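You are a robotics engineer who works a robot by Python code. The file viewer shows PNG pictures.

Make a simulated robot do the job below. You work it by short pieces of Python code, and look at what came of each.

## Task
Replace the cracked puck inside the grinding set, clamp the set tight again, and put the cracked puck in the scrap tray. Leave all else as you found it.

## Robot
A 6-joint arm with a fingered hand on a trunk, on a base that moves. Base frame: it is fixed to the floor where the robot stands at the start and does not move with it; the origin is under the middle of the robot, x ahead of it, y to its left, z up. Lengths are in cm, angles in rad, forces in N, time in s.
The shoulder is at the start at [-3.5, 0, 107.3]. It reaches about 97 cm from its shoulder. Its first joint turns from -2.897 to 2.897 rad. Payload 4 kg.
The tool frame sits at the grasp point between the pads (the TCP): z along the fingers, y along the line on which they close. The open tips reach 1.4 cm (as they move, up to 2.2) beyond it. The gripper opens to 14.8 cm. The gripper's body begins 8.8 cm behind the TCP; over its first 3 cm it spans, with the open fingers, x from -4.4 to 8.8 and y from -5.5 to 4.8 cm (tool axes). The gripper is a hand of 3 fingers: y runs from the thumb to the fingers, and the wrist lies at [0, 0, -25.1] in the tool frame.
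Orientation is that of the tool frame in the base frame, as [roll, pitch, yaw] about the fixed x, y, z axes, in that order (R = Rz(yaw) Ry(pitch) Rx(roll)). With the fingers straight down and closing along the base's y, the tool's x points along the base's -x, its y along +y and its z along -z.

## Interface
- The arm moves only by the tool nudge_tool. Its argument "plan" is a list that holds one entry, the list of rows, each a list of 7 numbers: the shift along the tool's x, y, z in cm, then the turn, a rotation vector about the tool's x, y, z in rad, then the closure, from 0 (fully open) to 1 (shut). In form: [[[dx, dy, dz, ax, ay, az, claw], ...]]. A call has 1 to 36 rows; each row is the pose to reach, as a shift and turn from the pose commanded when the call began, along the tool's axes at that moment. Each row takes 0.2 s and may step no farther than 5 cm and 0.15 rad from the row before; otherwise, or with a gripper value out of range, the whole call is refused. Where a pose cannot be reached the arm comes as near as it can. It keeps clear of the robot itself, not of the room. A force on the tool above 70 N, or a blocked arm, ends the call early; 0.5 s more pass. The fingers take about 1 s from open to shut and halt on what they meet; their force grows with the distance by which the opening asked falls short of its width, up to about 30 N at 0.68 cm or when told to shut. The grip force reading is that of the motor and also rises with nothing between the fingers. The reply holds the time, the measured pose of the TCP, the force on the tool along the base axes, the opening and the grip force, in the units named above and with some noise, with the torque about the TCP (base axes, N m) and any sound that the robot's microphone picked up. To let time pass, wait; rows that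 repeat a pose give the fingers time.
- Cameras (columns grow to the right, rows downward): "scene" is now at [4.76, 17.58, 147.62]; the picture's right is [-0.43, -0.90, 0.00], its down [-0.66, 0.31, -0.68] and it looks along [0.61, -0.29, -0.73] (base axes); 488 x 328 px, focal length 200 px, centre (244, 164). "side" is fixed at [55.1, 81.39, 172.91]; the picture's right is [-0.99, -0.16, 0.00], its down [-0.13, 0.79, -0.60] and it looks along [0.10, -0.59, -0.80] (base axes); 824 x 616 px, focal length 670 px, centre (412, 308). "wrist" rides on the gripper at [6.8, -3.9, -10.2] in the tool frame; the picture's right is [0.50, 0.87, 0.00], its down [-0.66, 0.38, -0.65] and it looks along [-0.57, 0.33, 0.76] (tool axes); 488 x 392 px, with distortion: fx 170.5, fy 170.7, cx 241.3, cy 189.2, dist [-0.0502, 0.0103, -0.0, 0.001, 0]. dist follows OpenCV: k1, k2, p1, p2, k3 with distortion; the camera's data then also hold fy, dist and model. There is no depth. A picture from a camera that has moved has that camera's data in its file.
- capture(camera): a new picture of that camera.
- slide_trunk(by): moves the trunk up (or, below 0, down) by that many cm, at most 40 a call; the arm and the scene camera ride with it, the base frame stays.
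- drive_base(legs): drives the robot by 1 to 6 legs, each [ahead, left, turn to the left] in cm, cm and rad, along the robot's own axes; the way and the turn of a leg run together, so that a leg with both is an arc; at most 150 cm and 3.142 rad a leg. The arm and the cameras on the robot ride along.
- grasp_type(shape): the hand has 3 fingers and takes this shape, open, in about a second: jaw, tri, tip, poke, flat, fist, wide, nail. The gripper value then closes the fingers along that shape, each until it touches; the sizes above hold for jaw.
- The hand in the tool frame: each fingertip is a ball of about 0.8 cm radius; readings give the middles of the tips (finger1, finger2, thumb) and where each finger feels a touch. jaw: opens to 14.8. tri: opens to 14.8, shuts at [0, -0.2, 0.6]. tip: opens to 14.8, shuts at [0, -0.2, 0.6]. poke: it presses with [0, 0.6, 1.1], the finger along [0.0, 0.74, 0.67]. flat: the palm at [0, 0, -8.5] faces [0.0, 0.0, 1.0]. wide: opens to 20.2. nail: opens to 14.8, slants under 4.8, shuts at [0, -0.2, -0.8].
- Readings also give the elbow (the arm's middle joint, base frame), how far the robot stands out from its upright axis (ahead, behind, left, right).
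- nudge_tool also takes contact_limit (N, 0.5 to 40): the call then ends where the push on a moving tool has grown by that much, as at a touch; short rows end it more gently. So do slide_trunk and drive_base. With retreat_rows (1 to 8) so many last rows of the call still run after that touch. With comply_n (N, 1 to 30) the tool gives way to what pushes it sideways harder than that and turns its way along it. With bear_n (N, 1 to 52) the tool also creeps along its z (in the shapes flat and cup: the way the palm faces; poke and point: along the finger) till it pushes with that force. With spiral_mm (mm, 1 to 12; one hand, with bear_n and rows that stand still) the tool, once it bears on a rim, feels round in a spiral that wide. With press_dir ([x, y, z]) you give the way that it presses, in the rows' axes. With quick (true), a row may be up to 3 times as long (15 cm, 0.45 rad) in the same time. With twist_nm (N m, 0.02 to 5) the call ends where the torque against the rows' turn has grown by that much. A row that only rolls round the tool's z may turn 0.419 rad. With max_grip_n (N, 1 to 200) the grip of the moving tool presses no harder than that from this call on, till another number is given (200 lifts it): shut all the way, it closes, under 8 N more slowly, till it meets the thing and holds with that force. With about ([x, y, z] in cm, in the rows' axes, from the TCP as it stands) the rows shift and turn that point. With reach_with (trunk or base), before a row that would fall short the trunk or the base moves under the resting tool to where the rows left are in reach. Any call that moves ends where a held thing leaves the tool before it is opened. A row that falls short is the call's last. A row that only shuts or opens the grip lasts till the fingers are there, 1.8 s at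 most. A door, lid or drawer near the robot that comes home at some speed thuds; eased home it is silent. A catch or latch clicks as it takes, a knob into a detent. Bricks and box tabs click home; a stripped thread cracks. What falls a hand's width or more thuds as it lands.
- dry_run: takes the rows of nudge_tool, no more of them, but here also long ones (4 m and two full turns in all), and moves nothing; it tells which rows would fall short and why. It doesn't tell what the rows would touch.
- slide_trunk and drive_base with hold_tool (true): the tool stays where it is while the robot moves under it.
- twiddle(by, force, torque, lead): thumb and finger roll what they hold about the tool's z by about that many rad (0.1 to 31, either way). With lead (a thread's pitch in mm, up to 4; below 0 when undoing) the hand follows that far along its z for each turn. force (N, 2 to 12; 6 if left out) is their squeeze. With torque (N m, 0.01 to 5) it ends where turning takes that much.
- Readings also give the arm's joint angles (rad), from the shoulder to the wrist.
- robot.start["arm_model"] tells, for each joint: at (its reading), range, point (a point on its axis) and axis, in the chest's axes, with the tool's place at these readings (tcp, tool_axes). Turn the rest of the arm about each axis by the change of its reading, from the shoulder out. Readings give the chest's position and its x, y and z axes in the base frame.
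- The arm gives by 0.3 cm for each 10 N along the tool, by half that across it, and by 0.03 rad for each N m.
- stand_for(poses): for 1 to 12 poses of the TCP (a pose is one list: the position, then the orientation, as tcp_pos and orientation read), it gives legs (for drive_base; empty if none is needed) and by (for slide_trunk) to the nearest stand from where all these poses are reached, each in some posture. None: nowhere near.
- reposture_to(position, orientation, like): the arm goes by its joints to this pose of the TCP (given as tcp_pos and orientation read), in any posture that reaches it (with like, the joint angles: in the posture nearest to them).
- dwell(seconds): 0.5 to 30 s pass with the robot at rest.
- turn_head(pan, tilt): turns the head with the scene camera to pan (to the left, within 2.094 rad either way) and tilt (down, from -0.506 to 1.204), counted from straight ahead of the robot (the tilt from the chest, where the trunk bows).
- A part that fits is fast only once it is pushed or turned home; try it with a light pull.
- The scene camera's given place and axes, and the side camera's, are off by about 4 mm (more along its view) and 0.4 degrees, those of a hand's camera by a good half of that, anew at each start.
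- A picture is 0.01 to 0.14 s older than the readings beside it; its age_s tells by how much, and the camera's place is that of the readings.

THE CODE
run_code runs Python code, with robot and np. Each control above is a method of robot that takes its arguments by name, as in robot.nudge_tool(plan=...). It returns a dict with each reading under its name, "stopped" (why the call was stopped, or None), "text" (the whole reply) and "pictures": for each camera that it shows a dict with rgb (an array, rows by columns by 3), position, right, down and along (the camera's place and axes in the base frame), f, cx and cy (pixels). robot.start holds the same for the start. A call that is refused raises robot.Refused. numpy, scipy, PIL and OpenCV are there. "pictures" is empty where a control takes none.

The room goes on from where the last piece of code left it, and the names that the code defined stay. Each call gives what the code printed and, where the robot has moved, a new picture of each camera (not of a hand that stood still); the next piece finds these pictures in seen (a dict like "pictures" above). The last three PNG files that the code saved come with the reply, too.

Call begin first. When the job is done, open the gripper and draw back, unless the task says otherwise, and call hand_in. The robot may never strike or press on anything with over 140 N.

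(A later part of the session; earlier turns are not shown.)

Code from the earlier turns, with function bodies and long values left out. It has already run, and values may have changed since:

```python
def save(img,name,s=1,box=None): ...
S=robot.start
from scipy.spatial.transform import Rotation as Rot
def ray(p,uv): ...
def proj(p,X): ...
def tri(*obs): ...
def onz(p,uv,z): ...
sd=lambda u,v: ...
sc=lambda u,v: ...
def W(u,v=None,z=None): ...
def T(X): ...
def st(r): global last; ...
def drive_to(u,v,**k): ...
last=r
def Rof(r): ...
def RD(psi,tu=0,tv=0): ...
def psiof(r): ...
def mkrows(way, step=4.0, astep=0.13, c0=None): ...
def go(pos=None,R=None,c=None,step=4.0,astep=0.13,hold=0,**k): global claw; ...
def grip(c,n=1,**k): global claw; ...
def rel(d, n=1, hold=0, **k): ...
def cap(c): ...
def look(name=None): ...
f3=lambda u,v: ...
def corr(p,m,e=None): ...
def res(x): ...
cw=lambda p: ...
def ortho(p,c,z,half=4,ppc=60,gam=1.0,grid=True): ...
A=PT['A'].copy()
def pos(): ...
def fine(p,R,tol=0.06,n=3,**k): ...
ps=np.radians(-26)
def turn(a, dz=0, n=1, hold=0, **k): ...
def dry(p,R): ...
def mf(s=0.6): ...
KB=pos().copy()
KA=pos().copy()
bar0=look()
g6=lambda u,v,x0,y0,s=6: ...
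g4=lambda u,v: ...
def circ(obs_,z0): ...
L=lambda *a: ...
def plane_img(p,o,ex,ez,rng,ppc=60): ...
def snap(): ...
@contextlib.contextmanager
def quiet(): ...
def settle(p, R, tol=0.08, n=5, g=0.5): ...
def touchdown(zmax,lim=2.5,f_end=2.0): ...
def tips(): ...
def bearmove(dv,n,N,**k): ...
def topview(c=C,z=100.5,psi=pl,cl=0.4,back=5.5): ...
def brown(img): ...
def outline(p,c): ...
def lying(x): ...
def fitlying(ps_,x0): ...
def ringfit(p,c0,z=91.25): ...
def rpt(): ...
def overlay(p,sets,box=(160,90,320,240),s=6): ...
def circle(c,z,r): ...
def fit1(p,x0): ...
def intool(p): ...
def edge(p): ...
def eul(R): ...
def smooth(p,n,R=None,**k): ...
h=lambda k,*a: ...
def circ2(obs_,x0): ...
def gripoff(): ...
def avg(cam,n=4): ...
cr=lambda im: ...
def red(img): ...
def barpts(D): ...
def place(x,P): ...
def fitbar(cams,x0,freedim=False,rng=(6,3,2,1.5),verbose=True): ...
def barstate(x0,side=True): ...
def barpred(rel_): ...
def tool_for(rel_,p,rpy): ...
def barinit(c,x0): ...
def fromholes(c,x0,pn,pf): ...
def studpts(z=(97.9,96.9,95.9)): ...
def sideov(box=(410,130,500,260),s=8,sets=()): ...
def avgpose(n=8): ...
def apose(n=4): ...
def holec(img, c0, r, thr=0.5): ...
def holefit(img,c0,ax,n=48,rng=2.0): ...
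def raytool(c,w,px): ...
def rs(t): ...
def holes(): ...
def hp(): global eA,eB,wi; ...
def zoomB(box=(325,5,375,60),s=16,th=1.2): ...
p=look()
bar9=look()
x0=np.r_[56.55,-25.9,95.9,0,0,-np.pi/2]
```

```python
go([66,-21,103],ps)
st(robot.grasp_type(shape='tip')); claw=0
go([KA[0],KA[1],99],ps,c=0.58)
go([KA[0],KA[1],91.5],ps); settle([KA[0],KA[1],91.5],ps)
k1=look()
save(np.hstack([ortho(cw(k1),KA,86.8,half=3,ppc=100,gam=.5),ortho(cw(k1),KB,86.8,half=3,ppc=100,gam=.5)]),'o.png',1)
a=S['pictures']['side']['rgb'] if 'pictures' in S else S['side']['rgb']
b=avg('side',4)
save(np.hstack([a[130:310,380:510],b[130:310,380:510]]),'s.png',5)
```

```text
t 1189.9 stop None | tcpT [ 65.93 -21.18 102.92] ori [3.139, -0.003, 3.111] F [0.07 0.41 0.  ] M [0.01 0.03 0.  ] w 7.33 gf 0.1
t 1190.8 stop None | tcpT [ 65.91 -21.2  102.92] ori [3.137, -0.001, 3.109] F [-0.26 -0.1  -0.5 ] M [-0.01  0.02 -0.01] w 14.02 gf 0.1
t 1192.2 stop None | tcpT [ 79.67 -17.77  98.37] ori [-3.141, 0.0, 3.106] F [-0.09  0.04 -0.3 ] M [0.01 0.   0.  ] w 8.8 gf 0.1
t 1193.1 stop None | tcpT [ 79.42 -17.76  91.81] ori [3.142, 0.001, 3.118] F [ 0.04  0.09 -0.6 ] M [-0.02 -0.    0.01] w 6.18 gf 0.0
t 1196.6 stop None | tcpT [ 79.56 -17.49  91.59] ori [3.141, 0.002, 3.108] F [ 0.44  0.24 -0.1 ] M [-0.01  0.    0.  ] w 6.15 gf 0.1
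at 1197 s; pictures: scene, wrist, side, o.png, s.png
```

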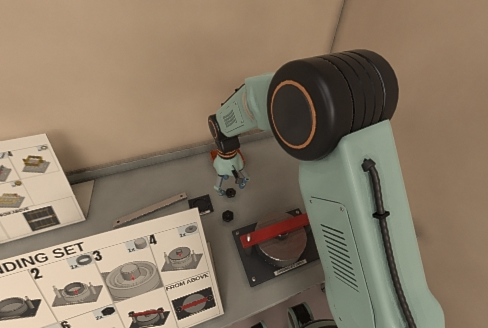

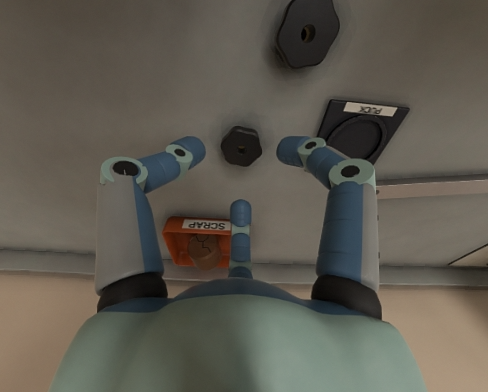

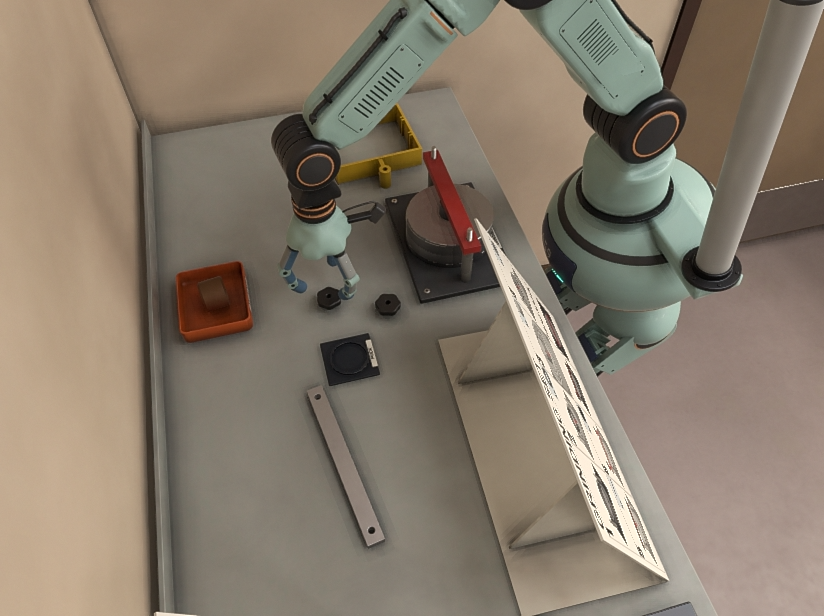

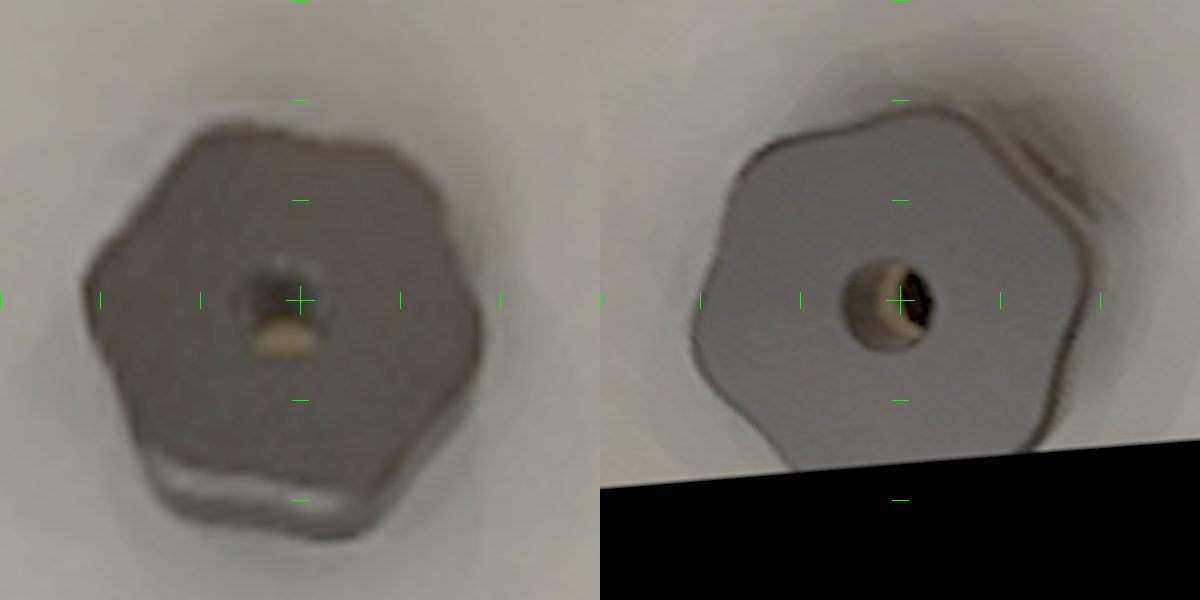

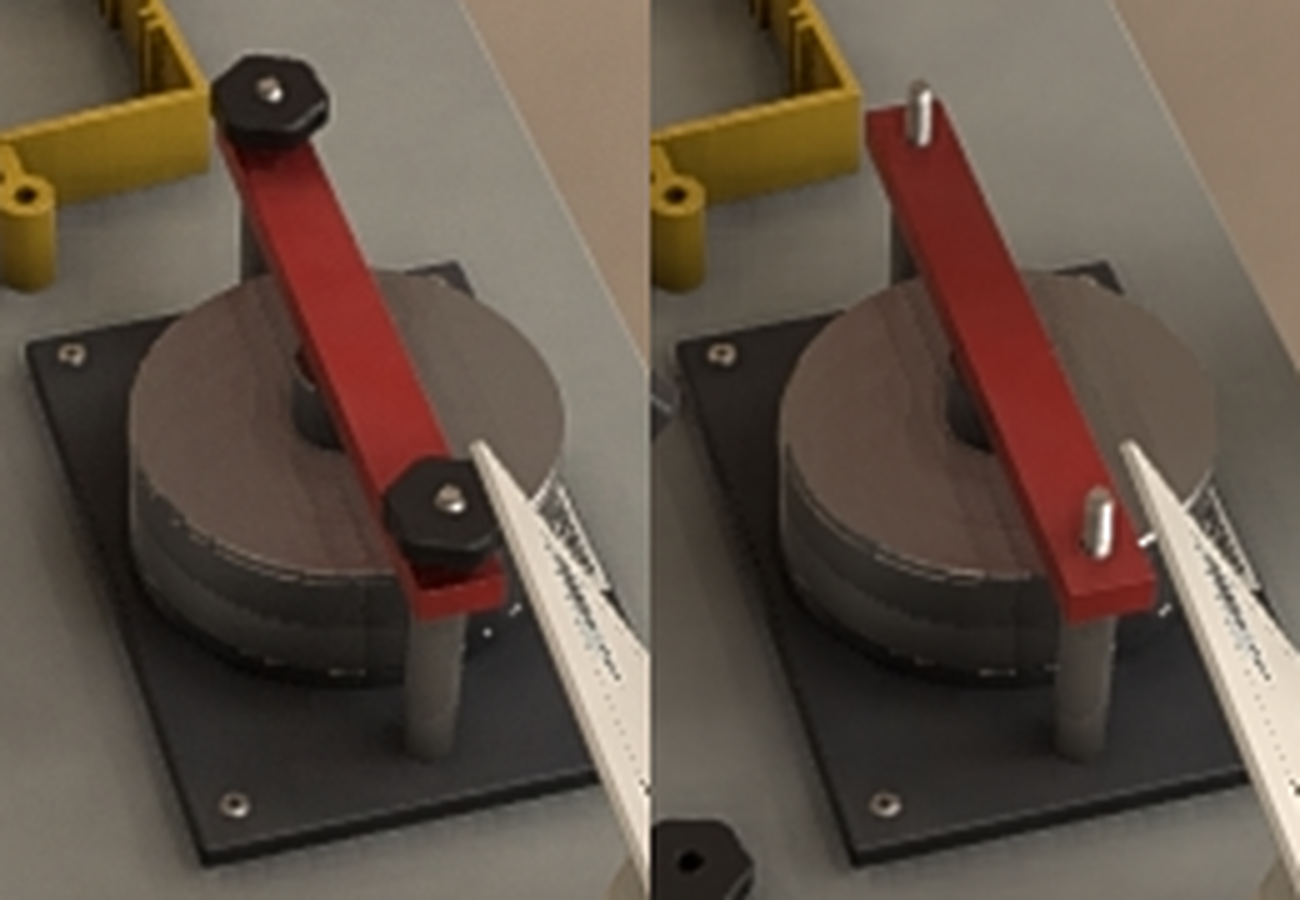

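```python
KA=np.array([79.37,-17.55]);KB=np.array([70.50,-13.73]);pA=np.radians(-37.2)
go([*KA,88.5],pA,c=0.62); settle([*KA,88.3],pA)
smooth([*KA,86.9],6,pA); print(settle([*KA,86.85],pA,tol=0.06)); mf(); tips()
k2=look()
grip(1.0,2,max_grip_n=7); mf(); tips(); print(gripoff())
k3=look()
save(np.hstack([ortho(cw(k),T(k['tcp']),86.8,half=3,ppc=100,gam=.5) for k in (k2,k3)]),'o.png',1)
```

```text
t 1197.5 stop None | tcpT [ 79.11 -17.58  88.5 ] ori [-3.14, -0.003, 2.92] F [ 0.6  -0.38 -0.1 ] M [-0.01 -0.02 -0.02] w 5.62 gf 0.0
t 1201.4 stop None | tcpT [ 79.51 -17.68  86.92] ori [-3.141, 0.003, 2.914] F [-0.3   0.79 -0.6 ] M [ 0.02 -0.01 -0.01] w 5.57 gf 0.1
[ 79.25 -17.62  86.77]
  pos [ 79.24 -17.62  86.78] meanF [-0.01  0.19  0.05] M [0.01 0.03 0.01]
   r [3.54 3.57 3.59] z [0.5  0.59 0.61] abs z [86.28 86.19 86.17] touch None gf 0.1
t 1205.0 stop None | tcpT [ 79.24 -17.62  86.78] ori [-3.141, -0.004, 2.914] F [ 0.47 -0.65  0.7 ] M [-0.01  0.03 -0.01] w 5.57 gf 0.1
t 1206.5 stop None | tcpT [ 79.24 -17.62  86.76] ori [-3.141, -0.004, 2.914] F [-0.46  0.43  0.4 ] M [-0.   -0.01 -0.02] w 3.45 gf 4.6
  pos [ 79.24 -17.62  86.76] meanF [-0.31 -0.06 -0.17] M [ 0.01 -0.   -0.01]
   r [2.5  2.79 2.45] z [0.63 0.59 0.6 ] abs z [86.13 86.17 86.16] touch [[1.61, 1.06, 0.59], [-1.87, 0.99, 0.59], [-0.01, -1.78, 0.63]] gf 5.2
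[0.21 0.  ]
t 1207.6 stop None | tcpT [ 79.24 -17.62  86.76] ori [-3.141, -0.004, 2.914] F [-0.42 -0.69 -0.4 ] M [-0.01  0.03 -0.01] w 3.45 gf 5.3
at 1208 s; pictures: scene, wrist, side, o.png
```

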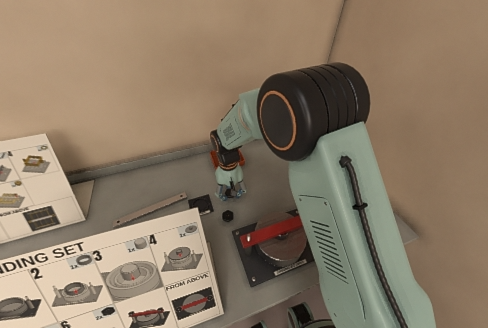

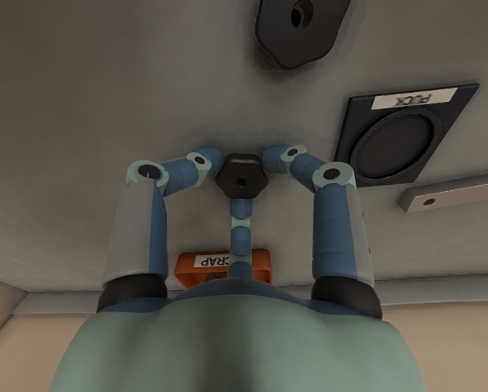

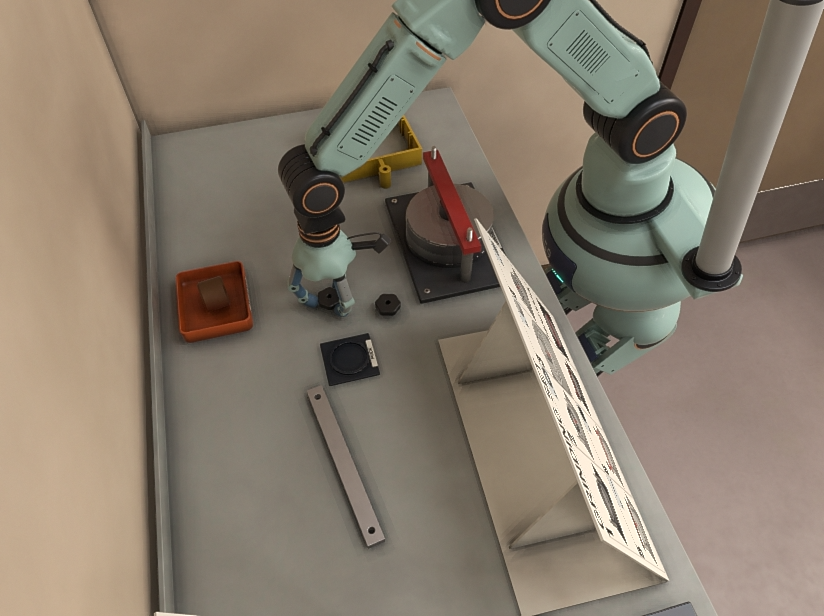

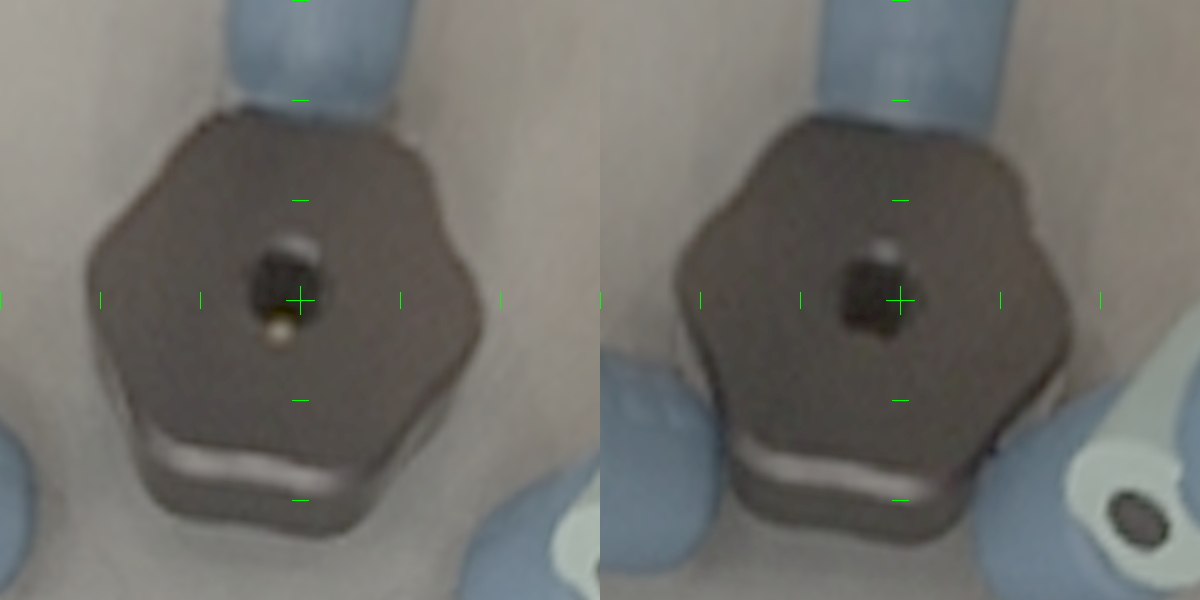

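```python
grip(1.0,2,max_grip_n=9)
smooth(pos()+[0,0,2],8); tips(); print(gripoff())
smooth([76,-22,102.5],22,pA)
smooth([A[0]-0.1,A[1]-0.1,102.5],25,pA)
smooth([A[0]-0.1,A[1]-0.1,100.8],8,pA); print(settle([A[0]-0.1,A[1]-0.1,100.8],pA)); mf(); tips(); print(gripoff())
k4=look(); k4['rgb']=avg('wrist',3)
save(np.hstack([ortho(cw(k4),A,z,half=3,ppc=100,gam=.5) for z in (pos()[2]+.04,97.9)]),'o.png',1)
save(sideov(box=(405,115,465,185),s=12,sets=[(studpts((97.9,95.9)),(0,255,255))]),'s.png',1)
```

```text
t 1208.1 stop None | tcpT [ 79.24 -17.62  86.77] ori [-3.141, -0.004, 2.914] F [ 0.51 -0.56 -0.4 ] M [-0.01  0.04 -0.01] w 3.44 gf 6.0
t 1209.9 stop None | tcpT [ 79.31 -17.58  88.75] ori [-3.141, -0.004, 2.914] F [-0.49  1.1  -0.8 ] M [ 0.02  0.01 -0.01] w 3.44 gf 5.7
   r [2.5  2.79 2.45] z [0.63 0.59 0.6 ] abs z [88.12 88.16 88.15] touch [[1.67, 1.06, 0.64], [-1.92, 1.11, 0.61], [0.08, -1.88, 0.59]] gf 5.7
[0.21 0.  ]
t 1214.5 stop None | tcpT [ 75.73 -22.13 102.55] ori [3.137, 0.006, 2.923] F [-0.06 -0.63 -1.2 ] M [0.02 0.   0.  ] w 3.41 gf 6.1
t 1219.7 stop None | tcpT [ 56.88 -35.81 102.51] ori [-3.137, -0.003, 2.918] F [ 0.4  -1.06  0.1 ] M [ 0.02  0.02 -0.02] w 3.41 gf 6.5
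t 1221.8 stop None | tcpT [ 56.37 -35.88 100.89] ori [3.137, 0.0, 2.911] F [ 0.06 -0.36  0.2 ] M [ 0.02 -0.01 -0.02] w 3.41 gf 6.2
[ 56.56 -35.94 100.69]
  pos [ 56.57 -35.93 100.69] meanF [-0.2  -0.02  0.02] M [0.   0.01 0.02]
   r [2.5  2.79 2.45] z [0.63 0.59 0.6 ] abs z [100.06 100.1  100.09] touch [[1.69, 1.17, 0.69], [-1.83, 1.17, 0.61], [-0.06, -1.84, 0.56]] gf 6.3
[ 0.21 -0.  ]
t 1225.4 stop None | tcpT [ 56.57 -35.92 100.69] ori [3.139, 0.0, 2.913] F [-0.21 -0.46  0.  ] M [-0.01  0.    0.02] w 3.41 gf 6.6
at 1225 s; pictures: scene, wrist, side, o.png, s.png
```

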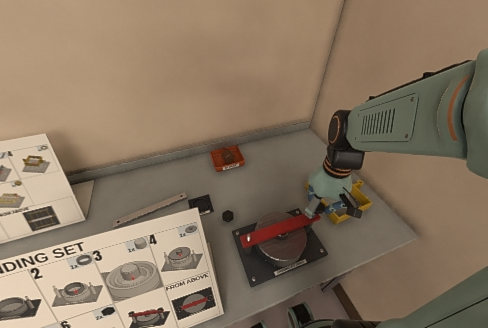

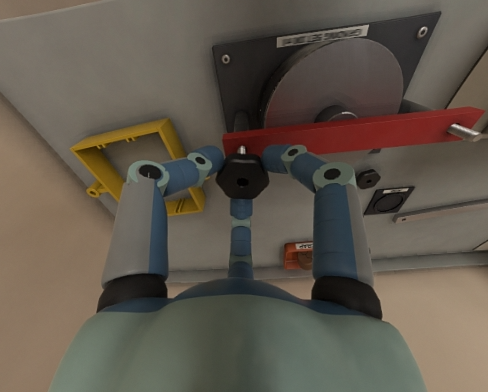

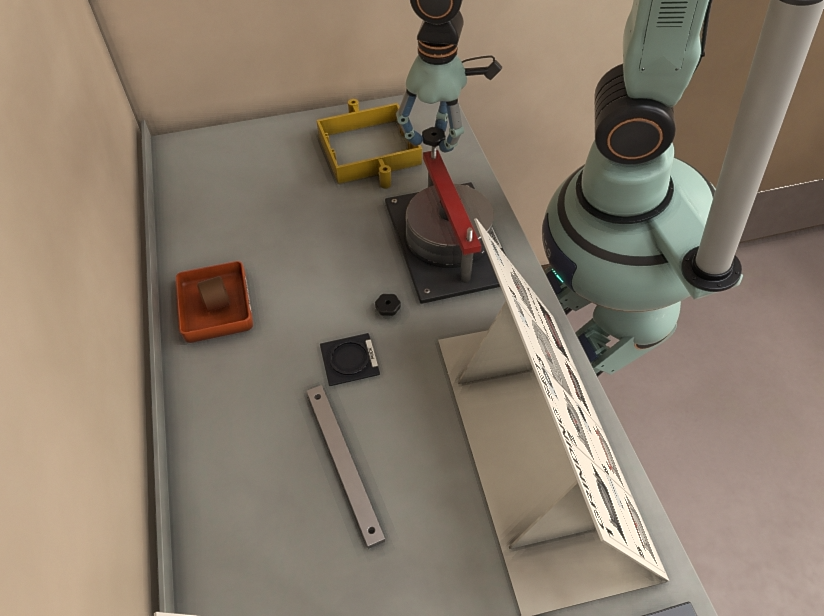

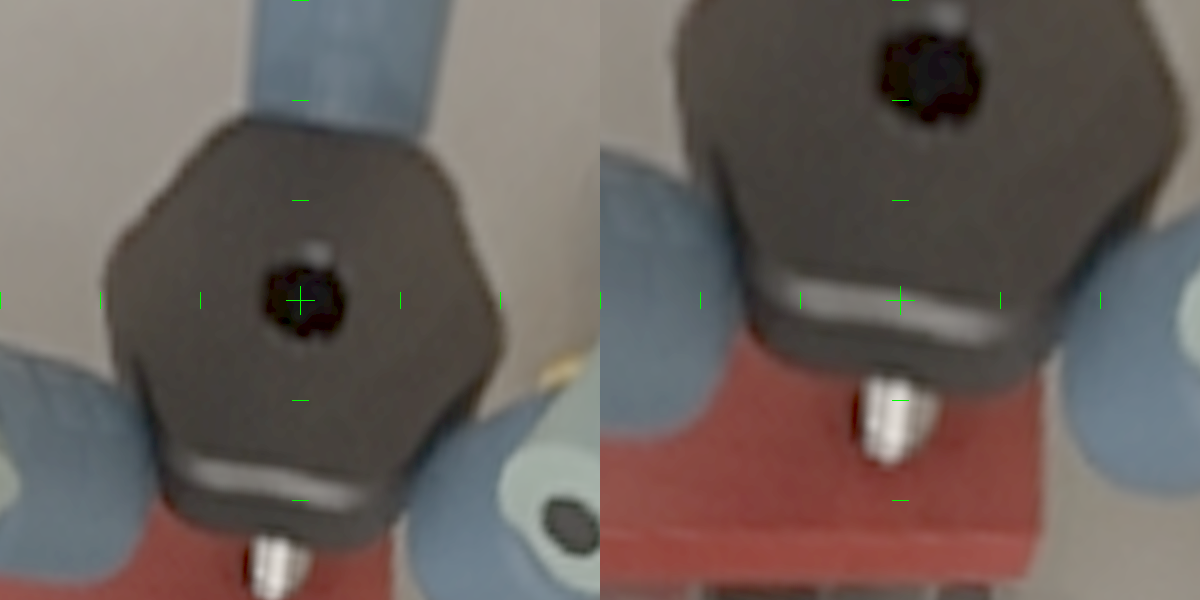

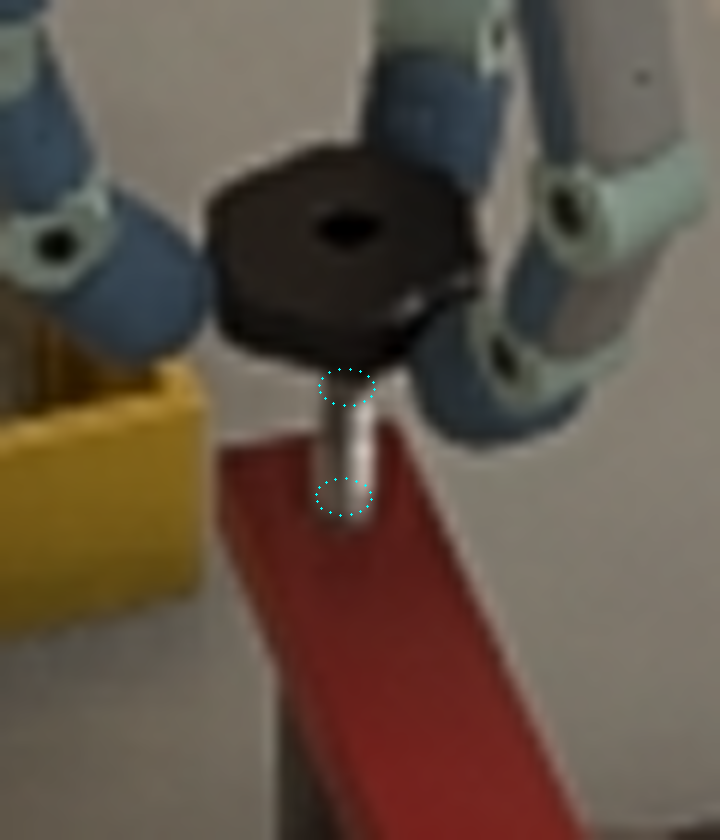

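```python
tA=np.array([56.53,-35.90])
def down(t,z,step=0.2,lim=2.0,lat=2.0):
    while pos()[2]>z:
        e=np.clip((t-pos()[:2])*0.5,-.06,.06)
        with quiet(): rel([*e,-step],2)
        f=mf()
        if f[2]>lim or np.hypot(*f[:2])>lat: break
    return f
f=down(tA,98.3); tips(); print(gripoff())
k5=look(); k5['rgb']=avg('wrist',3)
save(ortho(cw(k5),A,pos()[2]+.04,half=3,ppc=100,gam=.5),'o.png',1)
save(sideov(box=(405,115,465,185),s=12,sets=[(studpts((97.9,95.9)),(0,255,255))]),'s.png',1)
```

```text
pos [ 56.53 -35.97 100.59] meanF [ 0.09  0.12 -0.15] M [-0.01  0.    0.03]
  pos [ 56.4  -35.94 100.44] meanF [-0.31 -0.08 -0.39] M [ 0.   -0.01  0.01]
  pos [ 56.44 -35.9  100.26] meanF [ 0.02  0.16 -0.74] M [ 0.03 -0.01 -0.03]
  pos [ 56.57 -35.95 100.04] meanF [-0.21 -0.12 -0.24] M [ 0.04 -0.01 -0.02]
  pos [ 56.51 -35.95  99.83] meanF [-0.04 -0.42 -0.05] M [ 0.02 -0.03 -0.02]
  pos [ 56.5  -35.9   99.75] meanF [-2.28 -1.84  3.49] M [-0.04  0.05 -0.01]
   r [2.5  2.79 2.25] z [0.63 0.59 0.6 ] abs z [99.12 99.16 99.15] touch [[1.6, 1.2, 0.64], [-1.91, 1.18, 0.56], [-0.01, -1.71, 0.66]] gf 8.9
[0.29 0.11]
t 1233.2 stop None | tcpT [ 56.5  -35.9   99.75] ori [3.14, 0.0, 2.913] F [-3.03 -1.6   3.7 ] M [-0.05  0.03 -0.01] w 3.44 gf 9.8
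at 1233 s; pictures: scene, wrist, side, o.png, s.png
```

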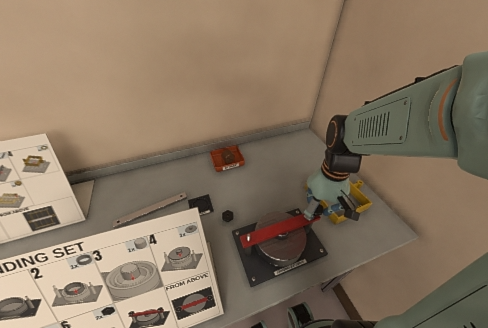

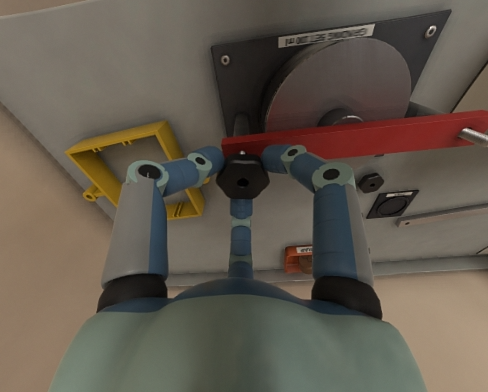

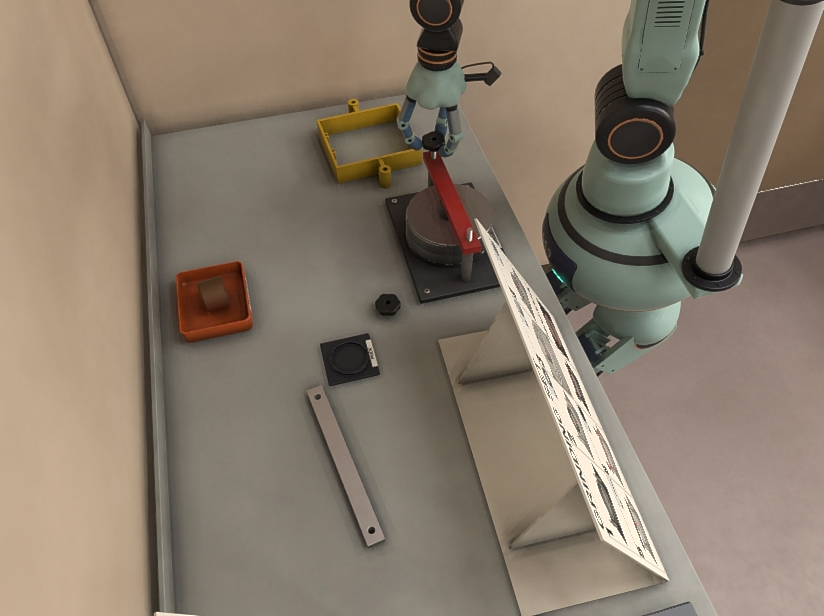

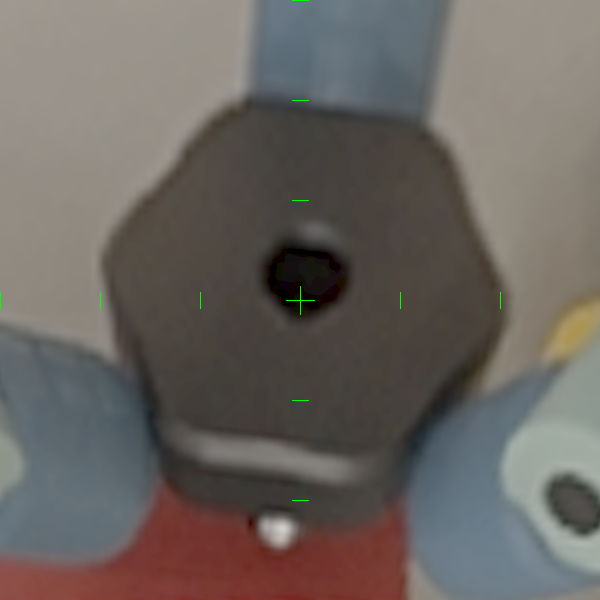

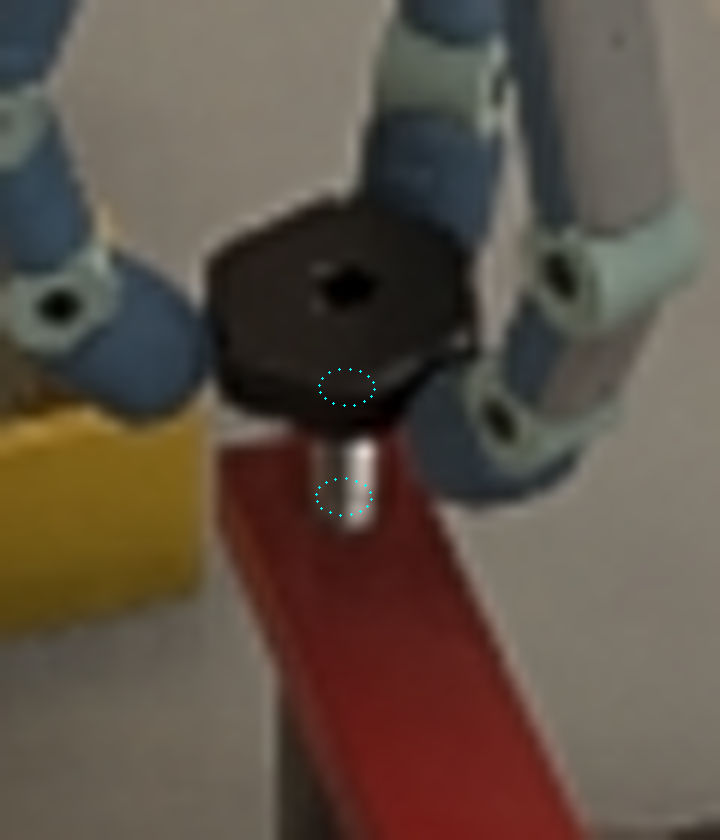

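```python
rel([-0.12,-0.08,0.05],2); f=mf(); tips()
for i in range(10):
    d=np.clip(f[:2]*0.035,-.1,.1)*(np.hypot(*f[:2])>0.7)
    dz=-0.15 if (f[2]<1.5 and np.hypot(*f[:2])<2) else 0
    with quiet(): rel([*d,dz],2)
    f=mf()
    if f[2]>3.5: break
tips()
k5=look(); k5['rgb']=avg('wrist',3)
save(ortho(cw(k5),A,pos()[2]+.04,half=3,ppc=100,gam=.5),'o.png',1)
save(sideov(box=(405,115,465,185),s=12,sets=[(studpts((97.9,95.9)),(0,255,255))]),'s.png',1)
```

```text
t 1234.1 stop None | tcpT [ 56.46 -35.94  99.77] ori [3.14, 0.0, 2.913] F [-0.88 -0.26  1.6 ] M [ 0.01  0.03 -0.03] w 3.41 gf 6.2
  pos [ 56.46 -35.95  99.77] meanF [-0.26 -0.7   0.92] M [-0.04 -0.    0.03]
   r [2.6  2.86 2.25] z [0.6  0.63 0.6 ] abs z [99.17 99.14 99.17] touch [[1.71, 1.2, 0.64], [-1.85, 1.18, 0.65], [0.0, -1.8, 0.58]] gf 6.3
  pos [ 56.36 -35.98  99.56] meanF [ 0.27 -2.02  0.05] M [-0.03 -0.01  0.01]
  pos [ 56.36 -36.01  99.55] meanF [ 0.25 -1.83 -0.51] M [-0.02 -0.01  0.02]
  pos [ 56.36 -35.94  99.41] meanF [ 0.09 -0.65 -0.46] M [ 0.   -0.02 -0.01]
  pos [ 56.37 -35.97  99.25] meanF [ 0.04 -0.54 -0.31] M [-0.   -0.01  0.01]
  pos [ 56.4  -36.11  99.14] meanF [ 0.64 -0.92  0.04] M [0.02 0.01 0.01]
  pos [ 56.45 -35.95  98.85] meanF [ 0.6  -0.24 -0.31] M [-0.03 -0.03  0.01]
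  pos [ 56.35 -36.03  98.72] meanF [-0.5   0.19 -0.1 ] M [-0.   -0.03  0.01]
  pos [ 56.46 -36.19  98.59] meanF [ 0.37 -0.09 -0.19] M [-0.01 -0.03  0.01]
  pos [ 56.44 -36.05  98.39] meanF [ 0.35  0.16 -0.23] M [ 0.02 -0.01  0.03]
  pos [ 56.46 -36.1   98.23] meanF [ 0.66  0.6  -0.74] M [-0.03 -0.04  0.  ]
   r [2.6  2.73 2.3 ] z [0.56 0.65 0.59] abs z [97.67 97.58 97.64] touch [[1.69, 1.14, 0.52], [-1.96, 1.08, 0.6], [0.04, -1.83, 0.6]] gf 8.9
t 1248.4 stop None | tcpT [ 56.46 -36.1   98.23] ori [3.139, 0.0, 2.913] F [0.24 0.77 0.1 ] M [-0.02 -0.05 -0.04] w 3.39 gf 8.9
at 1248 s; pictures: scene, wrist, side, o.png, s.png
```

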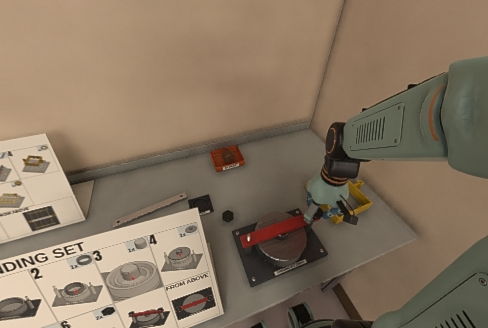

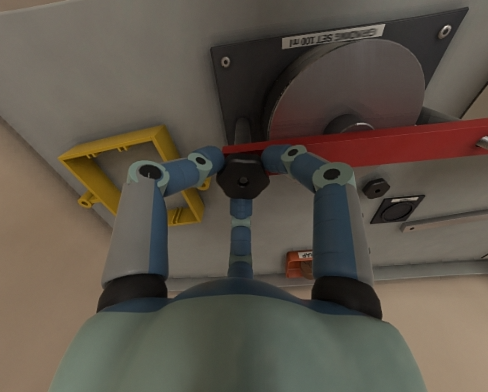

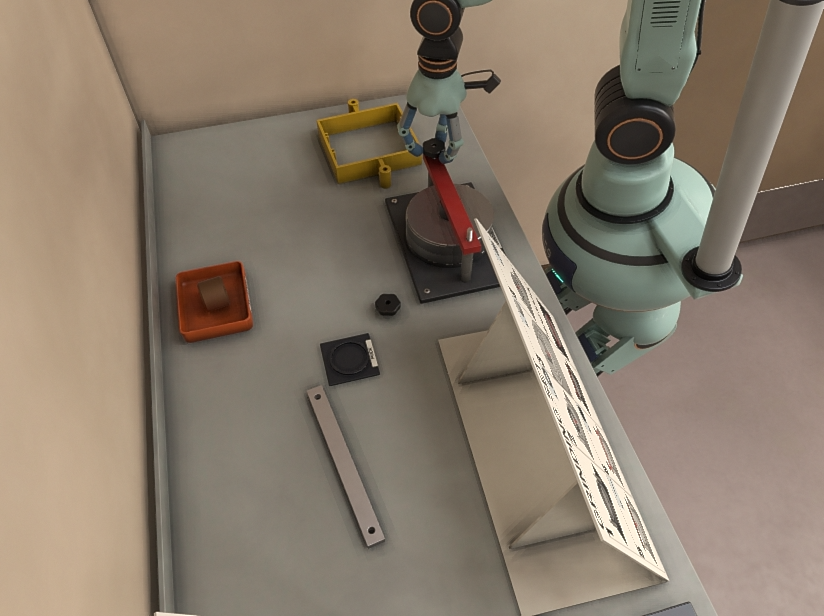

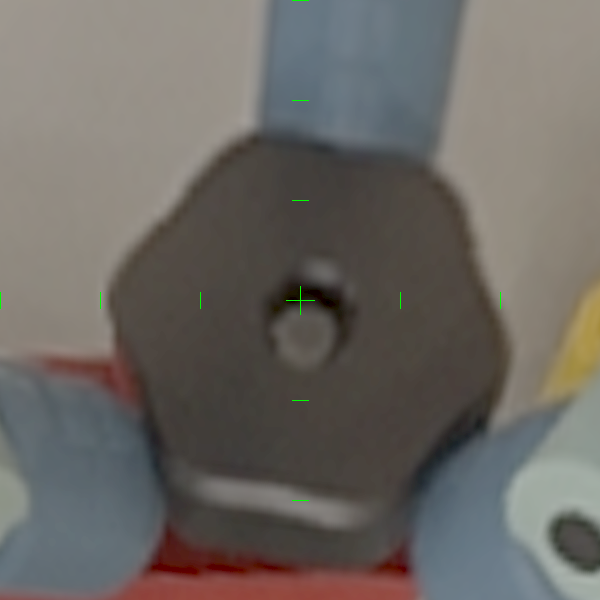

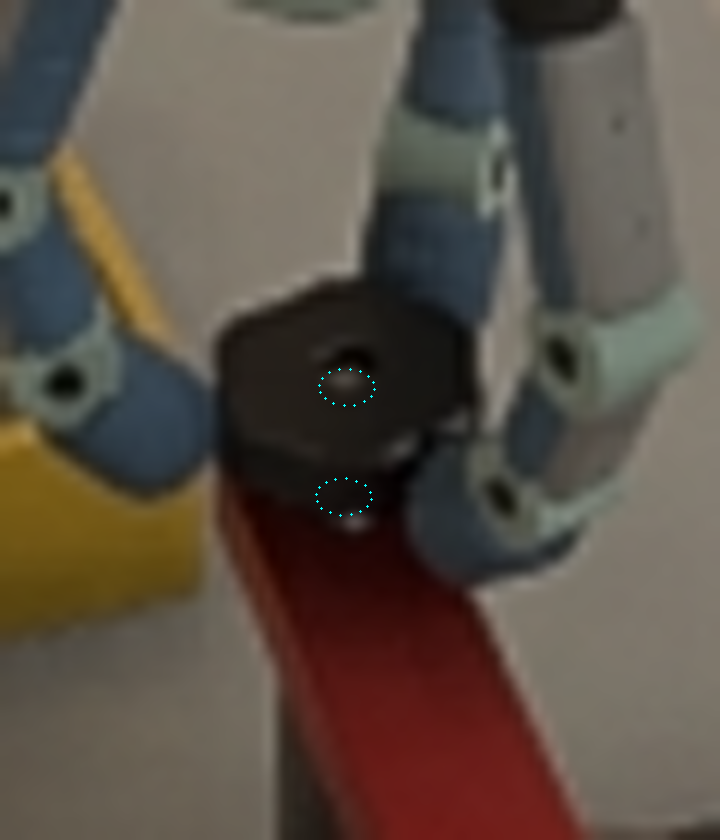

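```python
for i in range(8):
    d=np.clip(f[:2]*0.035,-.1,.1)*(np.hypot(*f[:2])>0.7)
    with quiet(): rel([*d,-0.08],2)
    f=mf()
    if f[2]>1.5: break
tips(); print(gripoff(), last.get('text')[-400:])
k5=look(); k5['rgb']=avg('wrist',3)
save(ortho(cw(k5),A,pos()[2]+.04,half=3,ppc=100,gam=.5),'o.png',1)
save(sideov(box=(405,115,465,185),s=12,sets=[(studpts((97.9,95.9)),(0,255,255))]),'s.png',1)
```

```text
pos [ 56.55 -36.03  98.18] meanF [ 0.25 -0.57 -0.39] M [-0.02 -0.02  0.01]
  pos [ 56.56 -36.04  98.18] meanF [ 0.35 -0.43 -0.64] M [-0.01 -0.02 -0.01]
  pos [ 56.46 -36.1   98.14] meanF [ 0.15 -0.4   1.39] M [-0.03 -0.01 -0.01]
  pos [ 56.46 -36.1   98.12] meanF [-0.71 -1.29  2.4 ] M [0.01 0.02 0.06]
   r [2.52 2.65 2.29] z [0.62 0.52 0.6 ] abs z [97.5  97.6  97.52] touch [[1.65, 1.11, 0.63], [-1.85, 1.09, 0.64], [0.04, -1.81, 0.58]] gf 8.8
[0.18 0.11] ], [0.04, -1.81, 0.58]]
joint angles: [0.407, -0.155, 0.0, 2.347, 0.096, 0.794, -1.389]
elbow: [38.75, -9.1, 144.42]
trunk travel left (down, up): [-22.5, 9.2]
robot x, y, heading: [38.67, -9.99, 0.42]
stands out: [32.3, 30.2, 35.6, 26.0]
chest position: [32.44, -12.5, 107.74]
chest axes: [[0.899, 0.4042, -0.1685], [-0.4101, 0.9121, 0.0001], [0.1537, 0.069, 0.9857]]
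head pan, tilt: [-0.351, 0.801]
t 1253.9 stop None | tcpT [ 56.46 -36.1   98.12] ori [3.14, 0.0, 2.915] F [-0.16 -0.59  3.  ] M [0.01 0.02 0.01] w 3.36 gf 9.5
at 1254 s; pictures: scene, wrist, side, o.png, s.png
```

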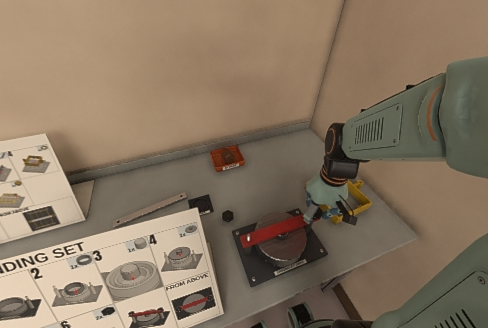

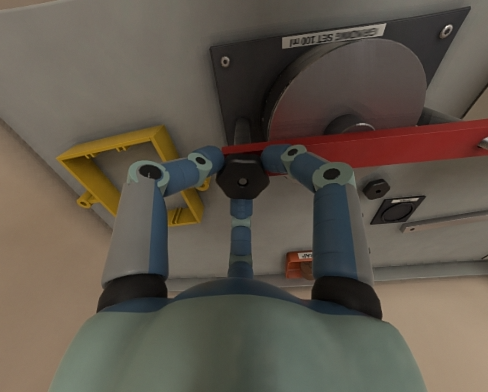

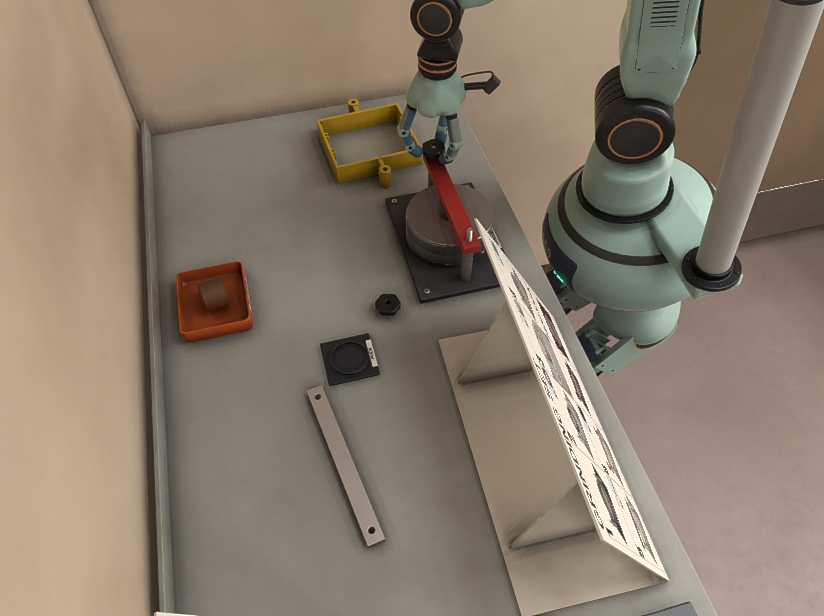

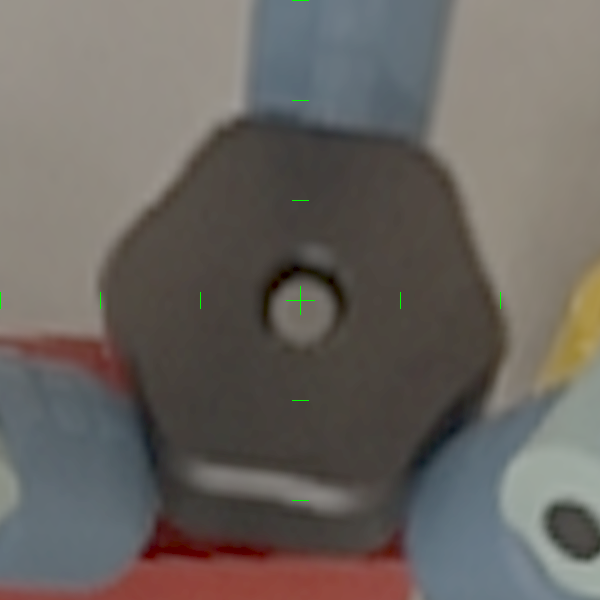

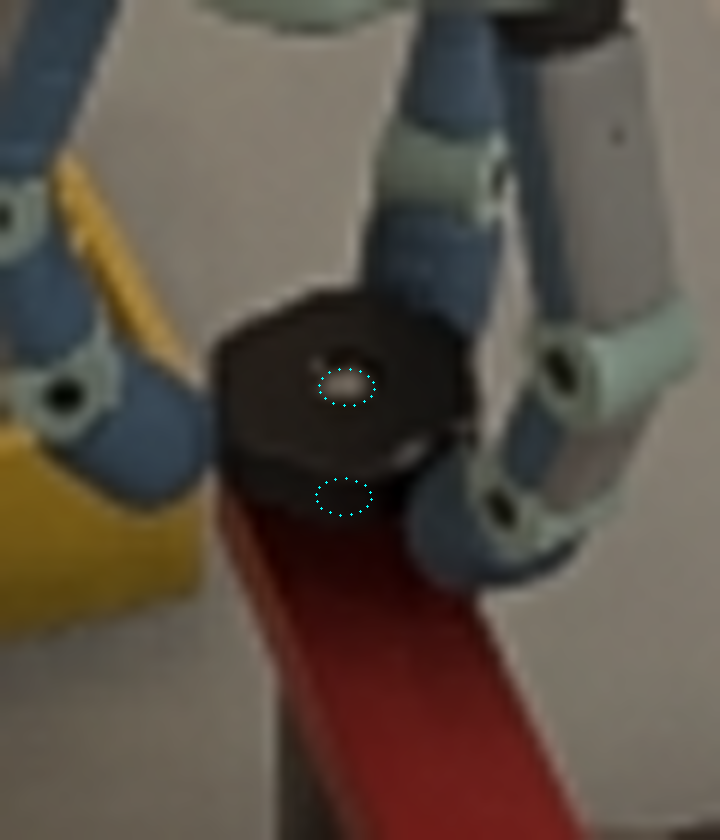

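```python
grip(0.66,2); mf()
settle([56.60,-35.90,98.15],pA,tol=0.06)
grip(1.0,2,max_grip_n=6); mf(); tips(); print(gripoff())
rel([0,0,-0.05],1); mf()
r=robot.twiddle(by=12.0,force=6,torque=0.2,lead=1.25); st(r); print(r['text'][:700]); tips()
k6=look(); k6['rgb']=avg('wrist',3)
save(ortho(cw(k6),A,97.9,half=3,ppc=100,gam=.5),'o.png',1)
save(sideov(box=(405,115,465,185),s=12,sets=[(studpts((97.9,95.9)),(0,255,255))]),'s.png',1)
```

```text
t 1255.0 stop None | tcpT [ 56.48 -36.08  98.05] ori [3.139, 0.0, 2.913] F [ 0.36 -0.16  0.6 ] M [ 0.02 -0.02 -0.02] w 4.94 gf 0.2
  pos [ 56.48 -36.08  98.05] meanF [-0.16  0.16  0.2 ] M [ 0.04 -0.02  0.  ]
t 1259.5 stop None | tcpT [ 56.53 -35.87  98.17] ori [3.137, 0.0, 2.913] F [ 0.2  -1.74  0.9 ] M [-0.02  0.01 -0.02] w 3.51 gf 4.5
  pos [ 56.54 -35.87  98.16] meanF [-0.02 -0.27 -0.23] M [ 0.   -0.07  0.  ]
   r [2.6  2.72 2.6 ] z [0.62 0.57 0.63] abs z [97.54 97.59 97.53] touch [[1.58, 1.03, 0.57], [-1.95, 1.02, 0.53], [-0.05, -1.94, 0.67]] gf 4.1
[ 0.08 -0.01]
t 1260.4 stop None | tcpT [ 56.54 -35.87  98.16] ori [3.137, 0.002, 2.913] F [ 0.15 -0.4   0.9 ] M [ 0.   -0.02  0.  ] w 3.58 gf 4.4
  pos [ 56.54 -35.87  98.16] meanF [-0.14 -0.26 -0.08] M [-0.03 -0.02  0.  ]
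t 1300.1 stop None | tcpT [ 56.6  -35.89  97.81] ori [3.14, 0.006, 0.335] F [-0.01  0.22  0.9 ] M [-0.01  0.04  0.01] w 4.63 gf 0.1
time_s: 1300.1
tcp_pos: [66.36, -9.42, 97.81]
orientation: [3.14, 0.006, 0.335]
ft_force: [-0.1, 0.2, 0.9]
mean force: [-0.28, 0.05, -0.32]
wrist_torque: [-0.02, 0.03, 0.01]
grip_width: 4.63
grip_force: 0.1
shape: tip
fingertips: [[2.67, 1.65, 0.6], [-2.6, 1.54, 0.53], [0.0, -3.15, 0.56]]
joint angles: [0.394, -0.143, 0.0, 2.344, 0.086, 0.792, 1.21]
elbow: [39.22, -8.72, 144.65]
trunk travel left (down, up): [-22.5, 9.2]
robot x, y, heading: [38.67, -9.99, 0.42]
stands out: [35.6, 30.2, 35.6, 26.0]
chest position: [32.45, -12.48, 107.74]
chest axes: [[0.899, 0.4042, -0.1686], [-0.4101, 0.9121, 0.0], [0.1538, 0.0691, 0.9857]]
head pan, tilt: [-0.351, 0.801]
fingers rolled: 12.008
strokes: 5
   r [3.14 3.02 3.15] z [0.6  0.53 0.56] abs z [97.21 97.28 97.25] touch None gf 0.1
t 1300.6 stop None | tcpT [ 56.6  -35.89  97.81] ori [3.14, 0.006, 0.335] F [-0.31  0.03  1.2 ] M [-0.01  0.03 -0.01] w 4.63 gf 0.0
at 1301 s; pictures: scene, wrist, side, o.png, s.png
```

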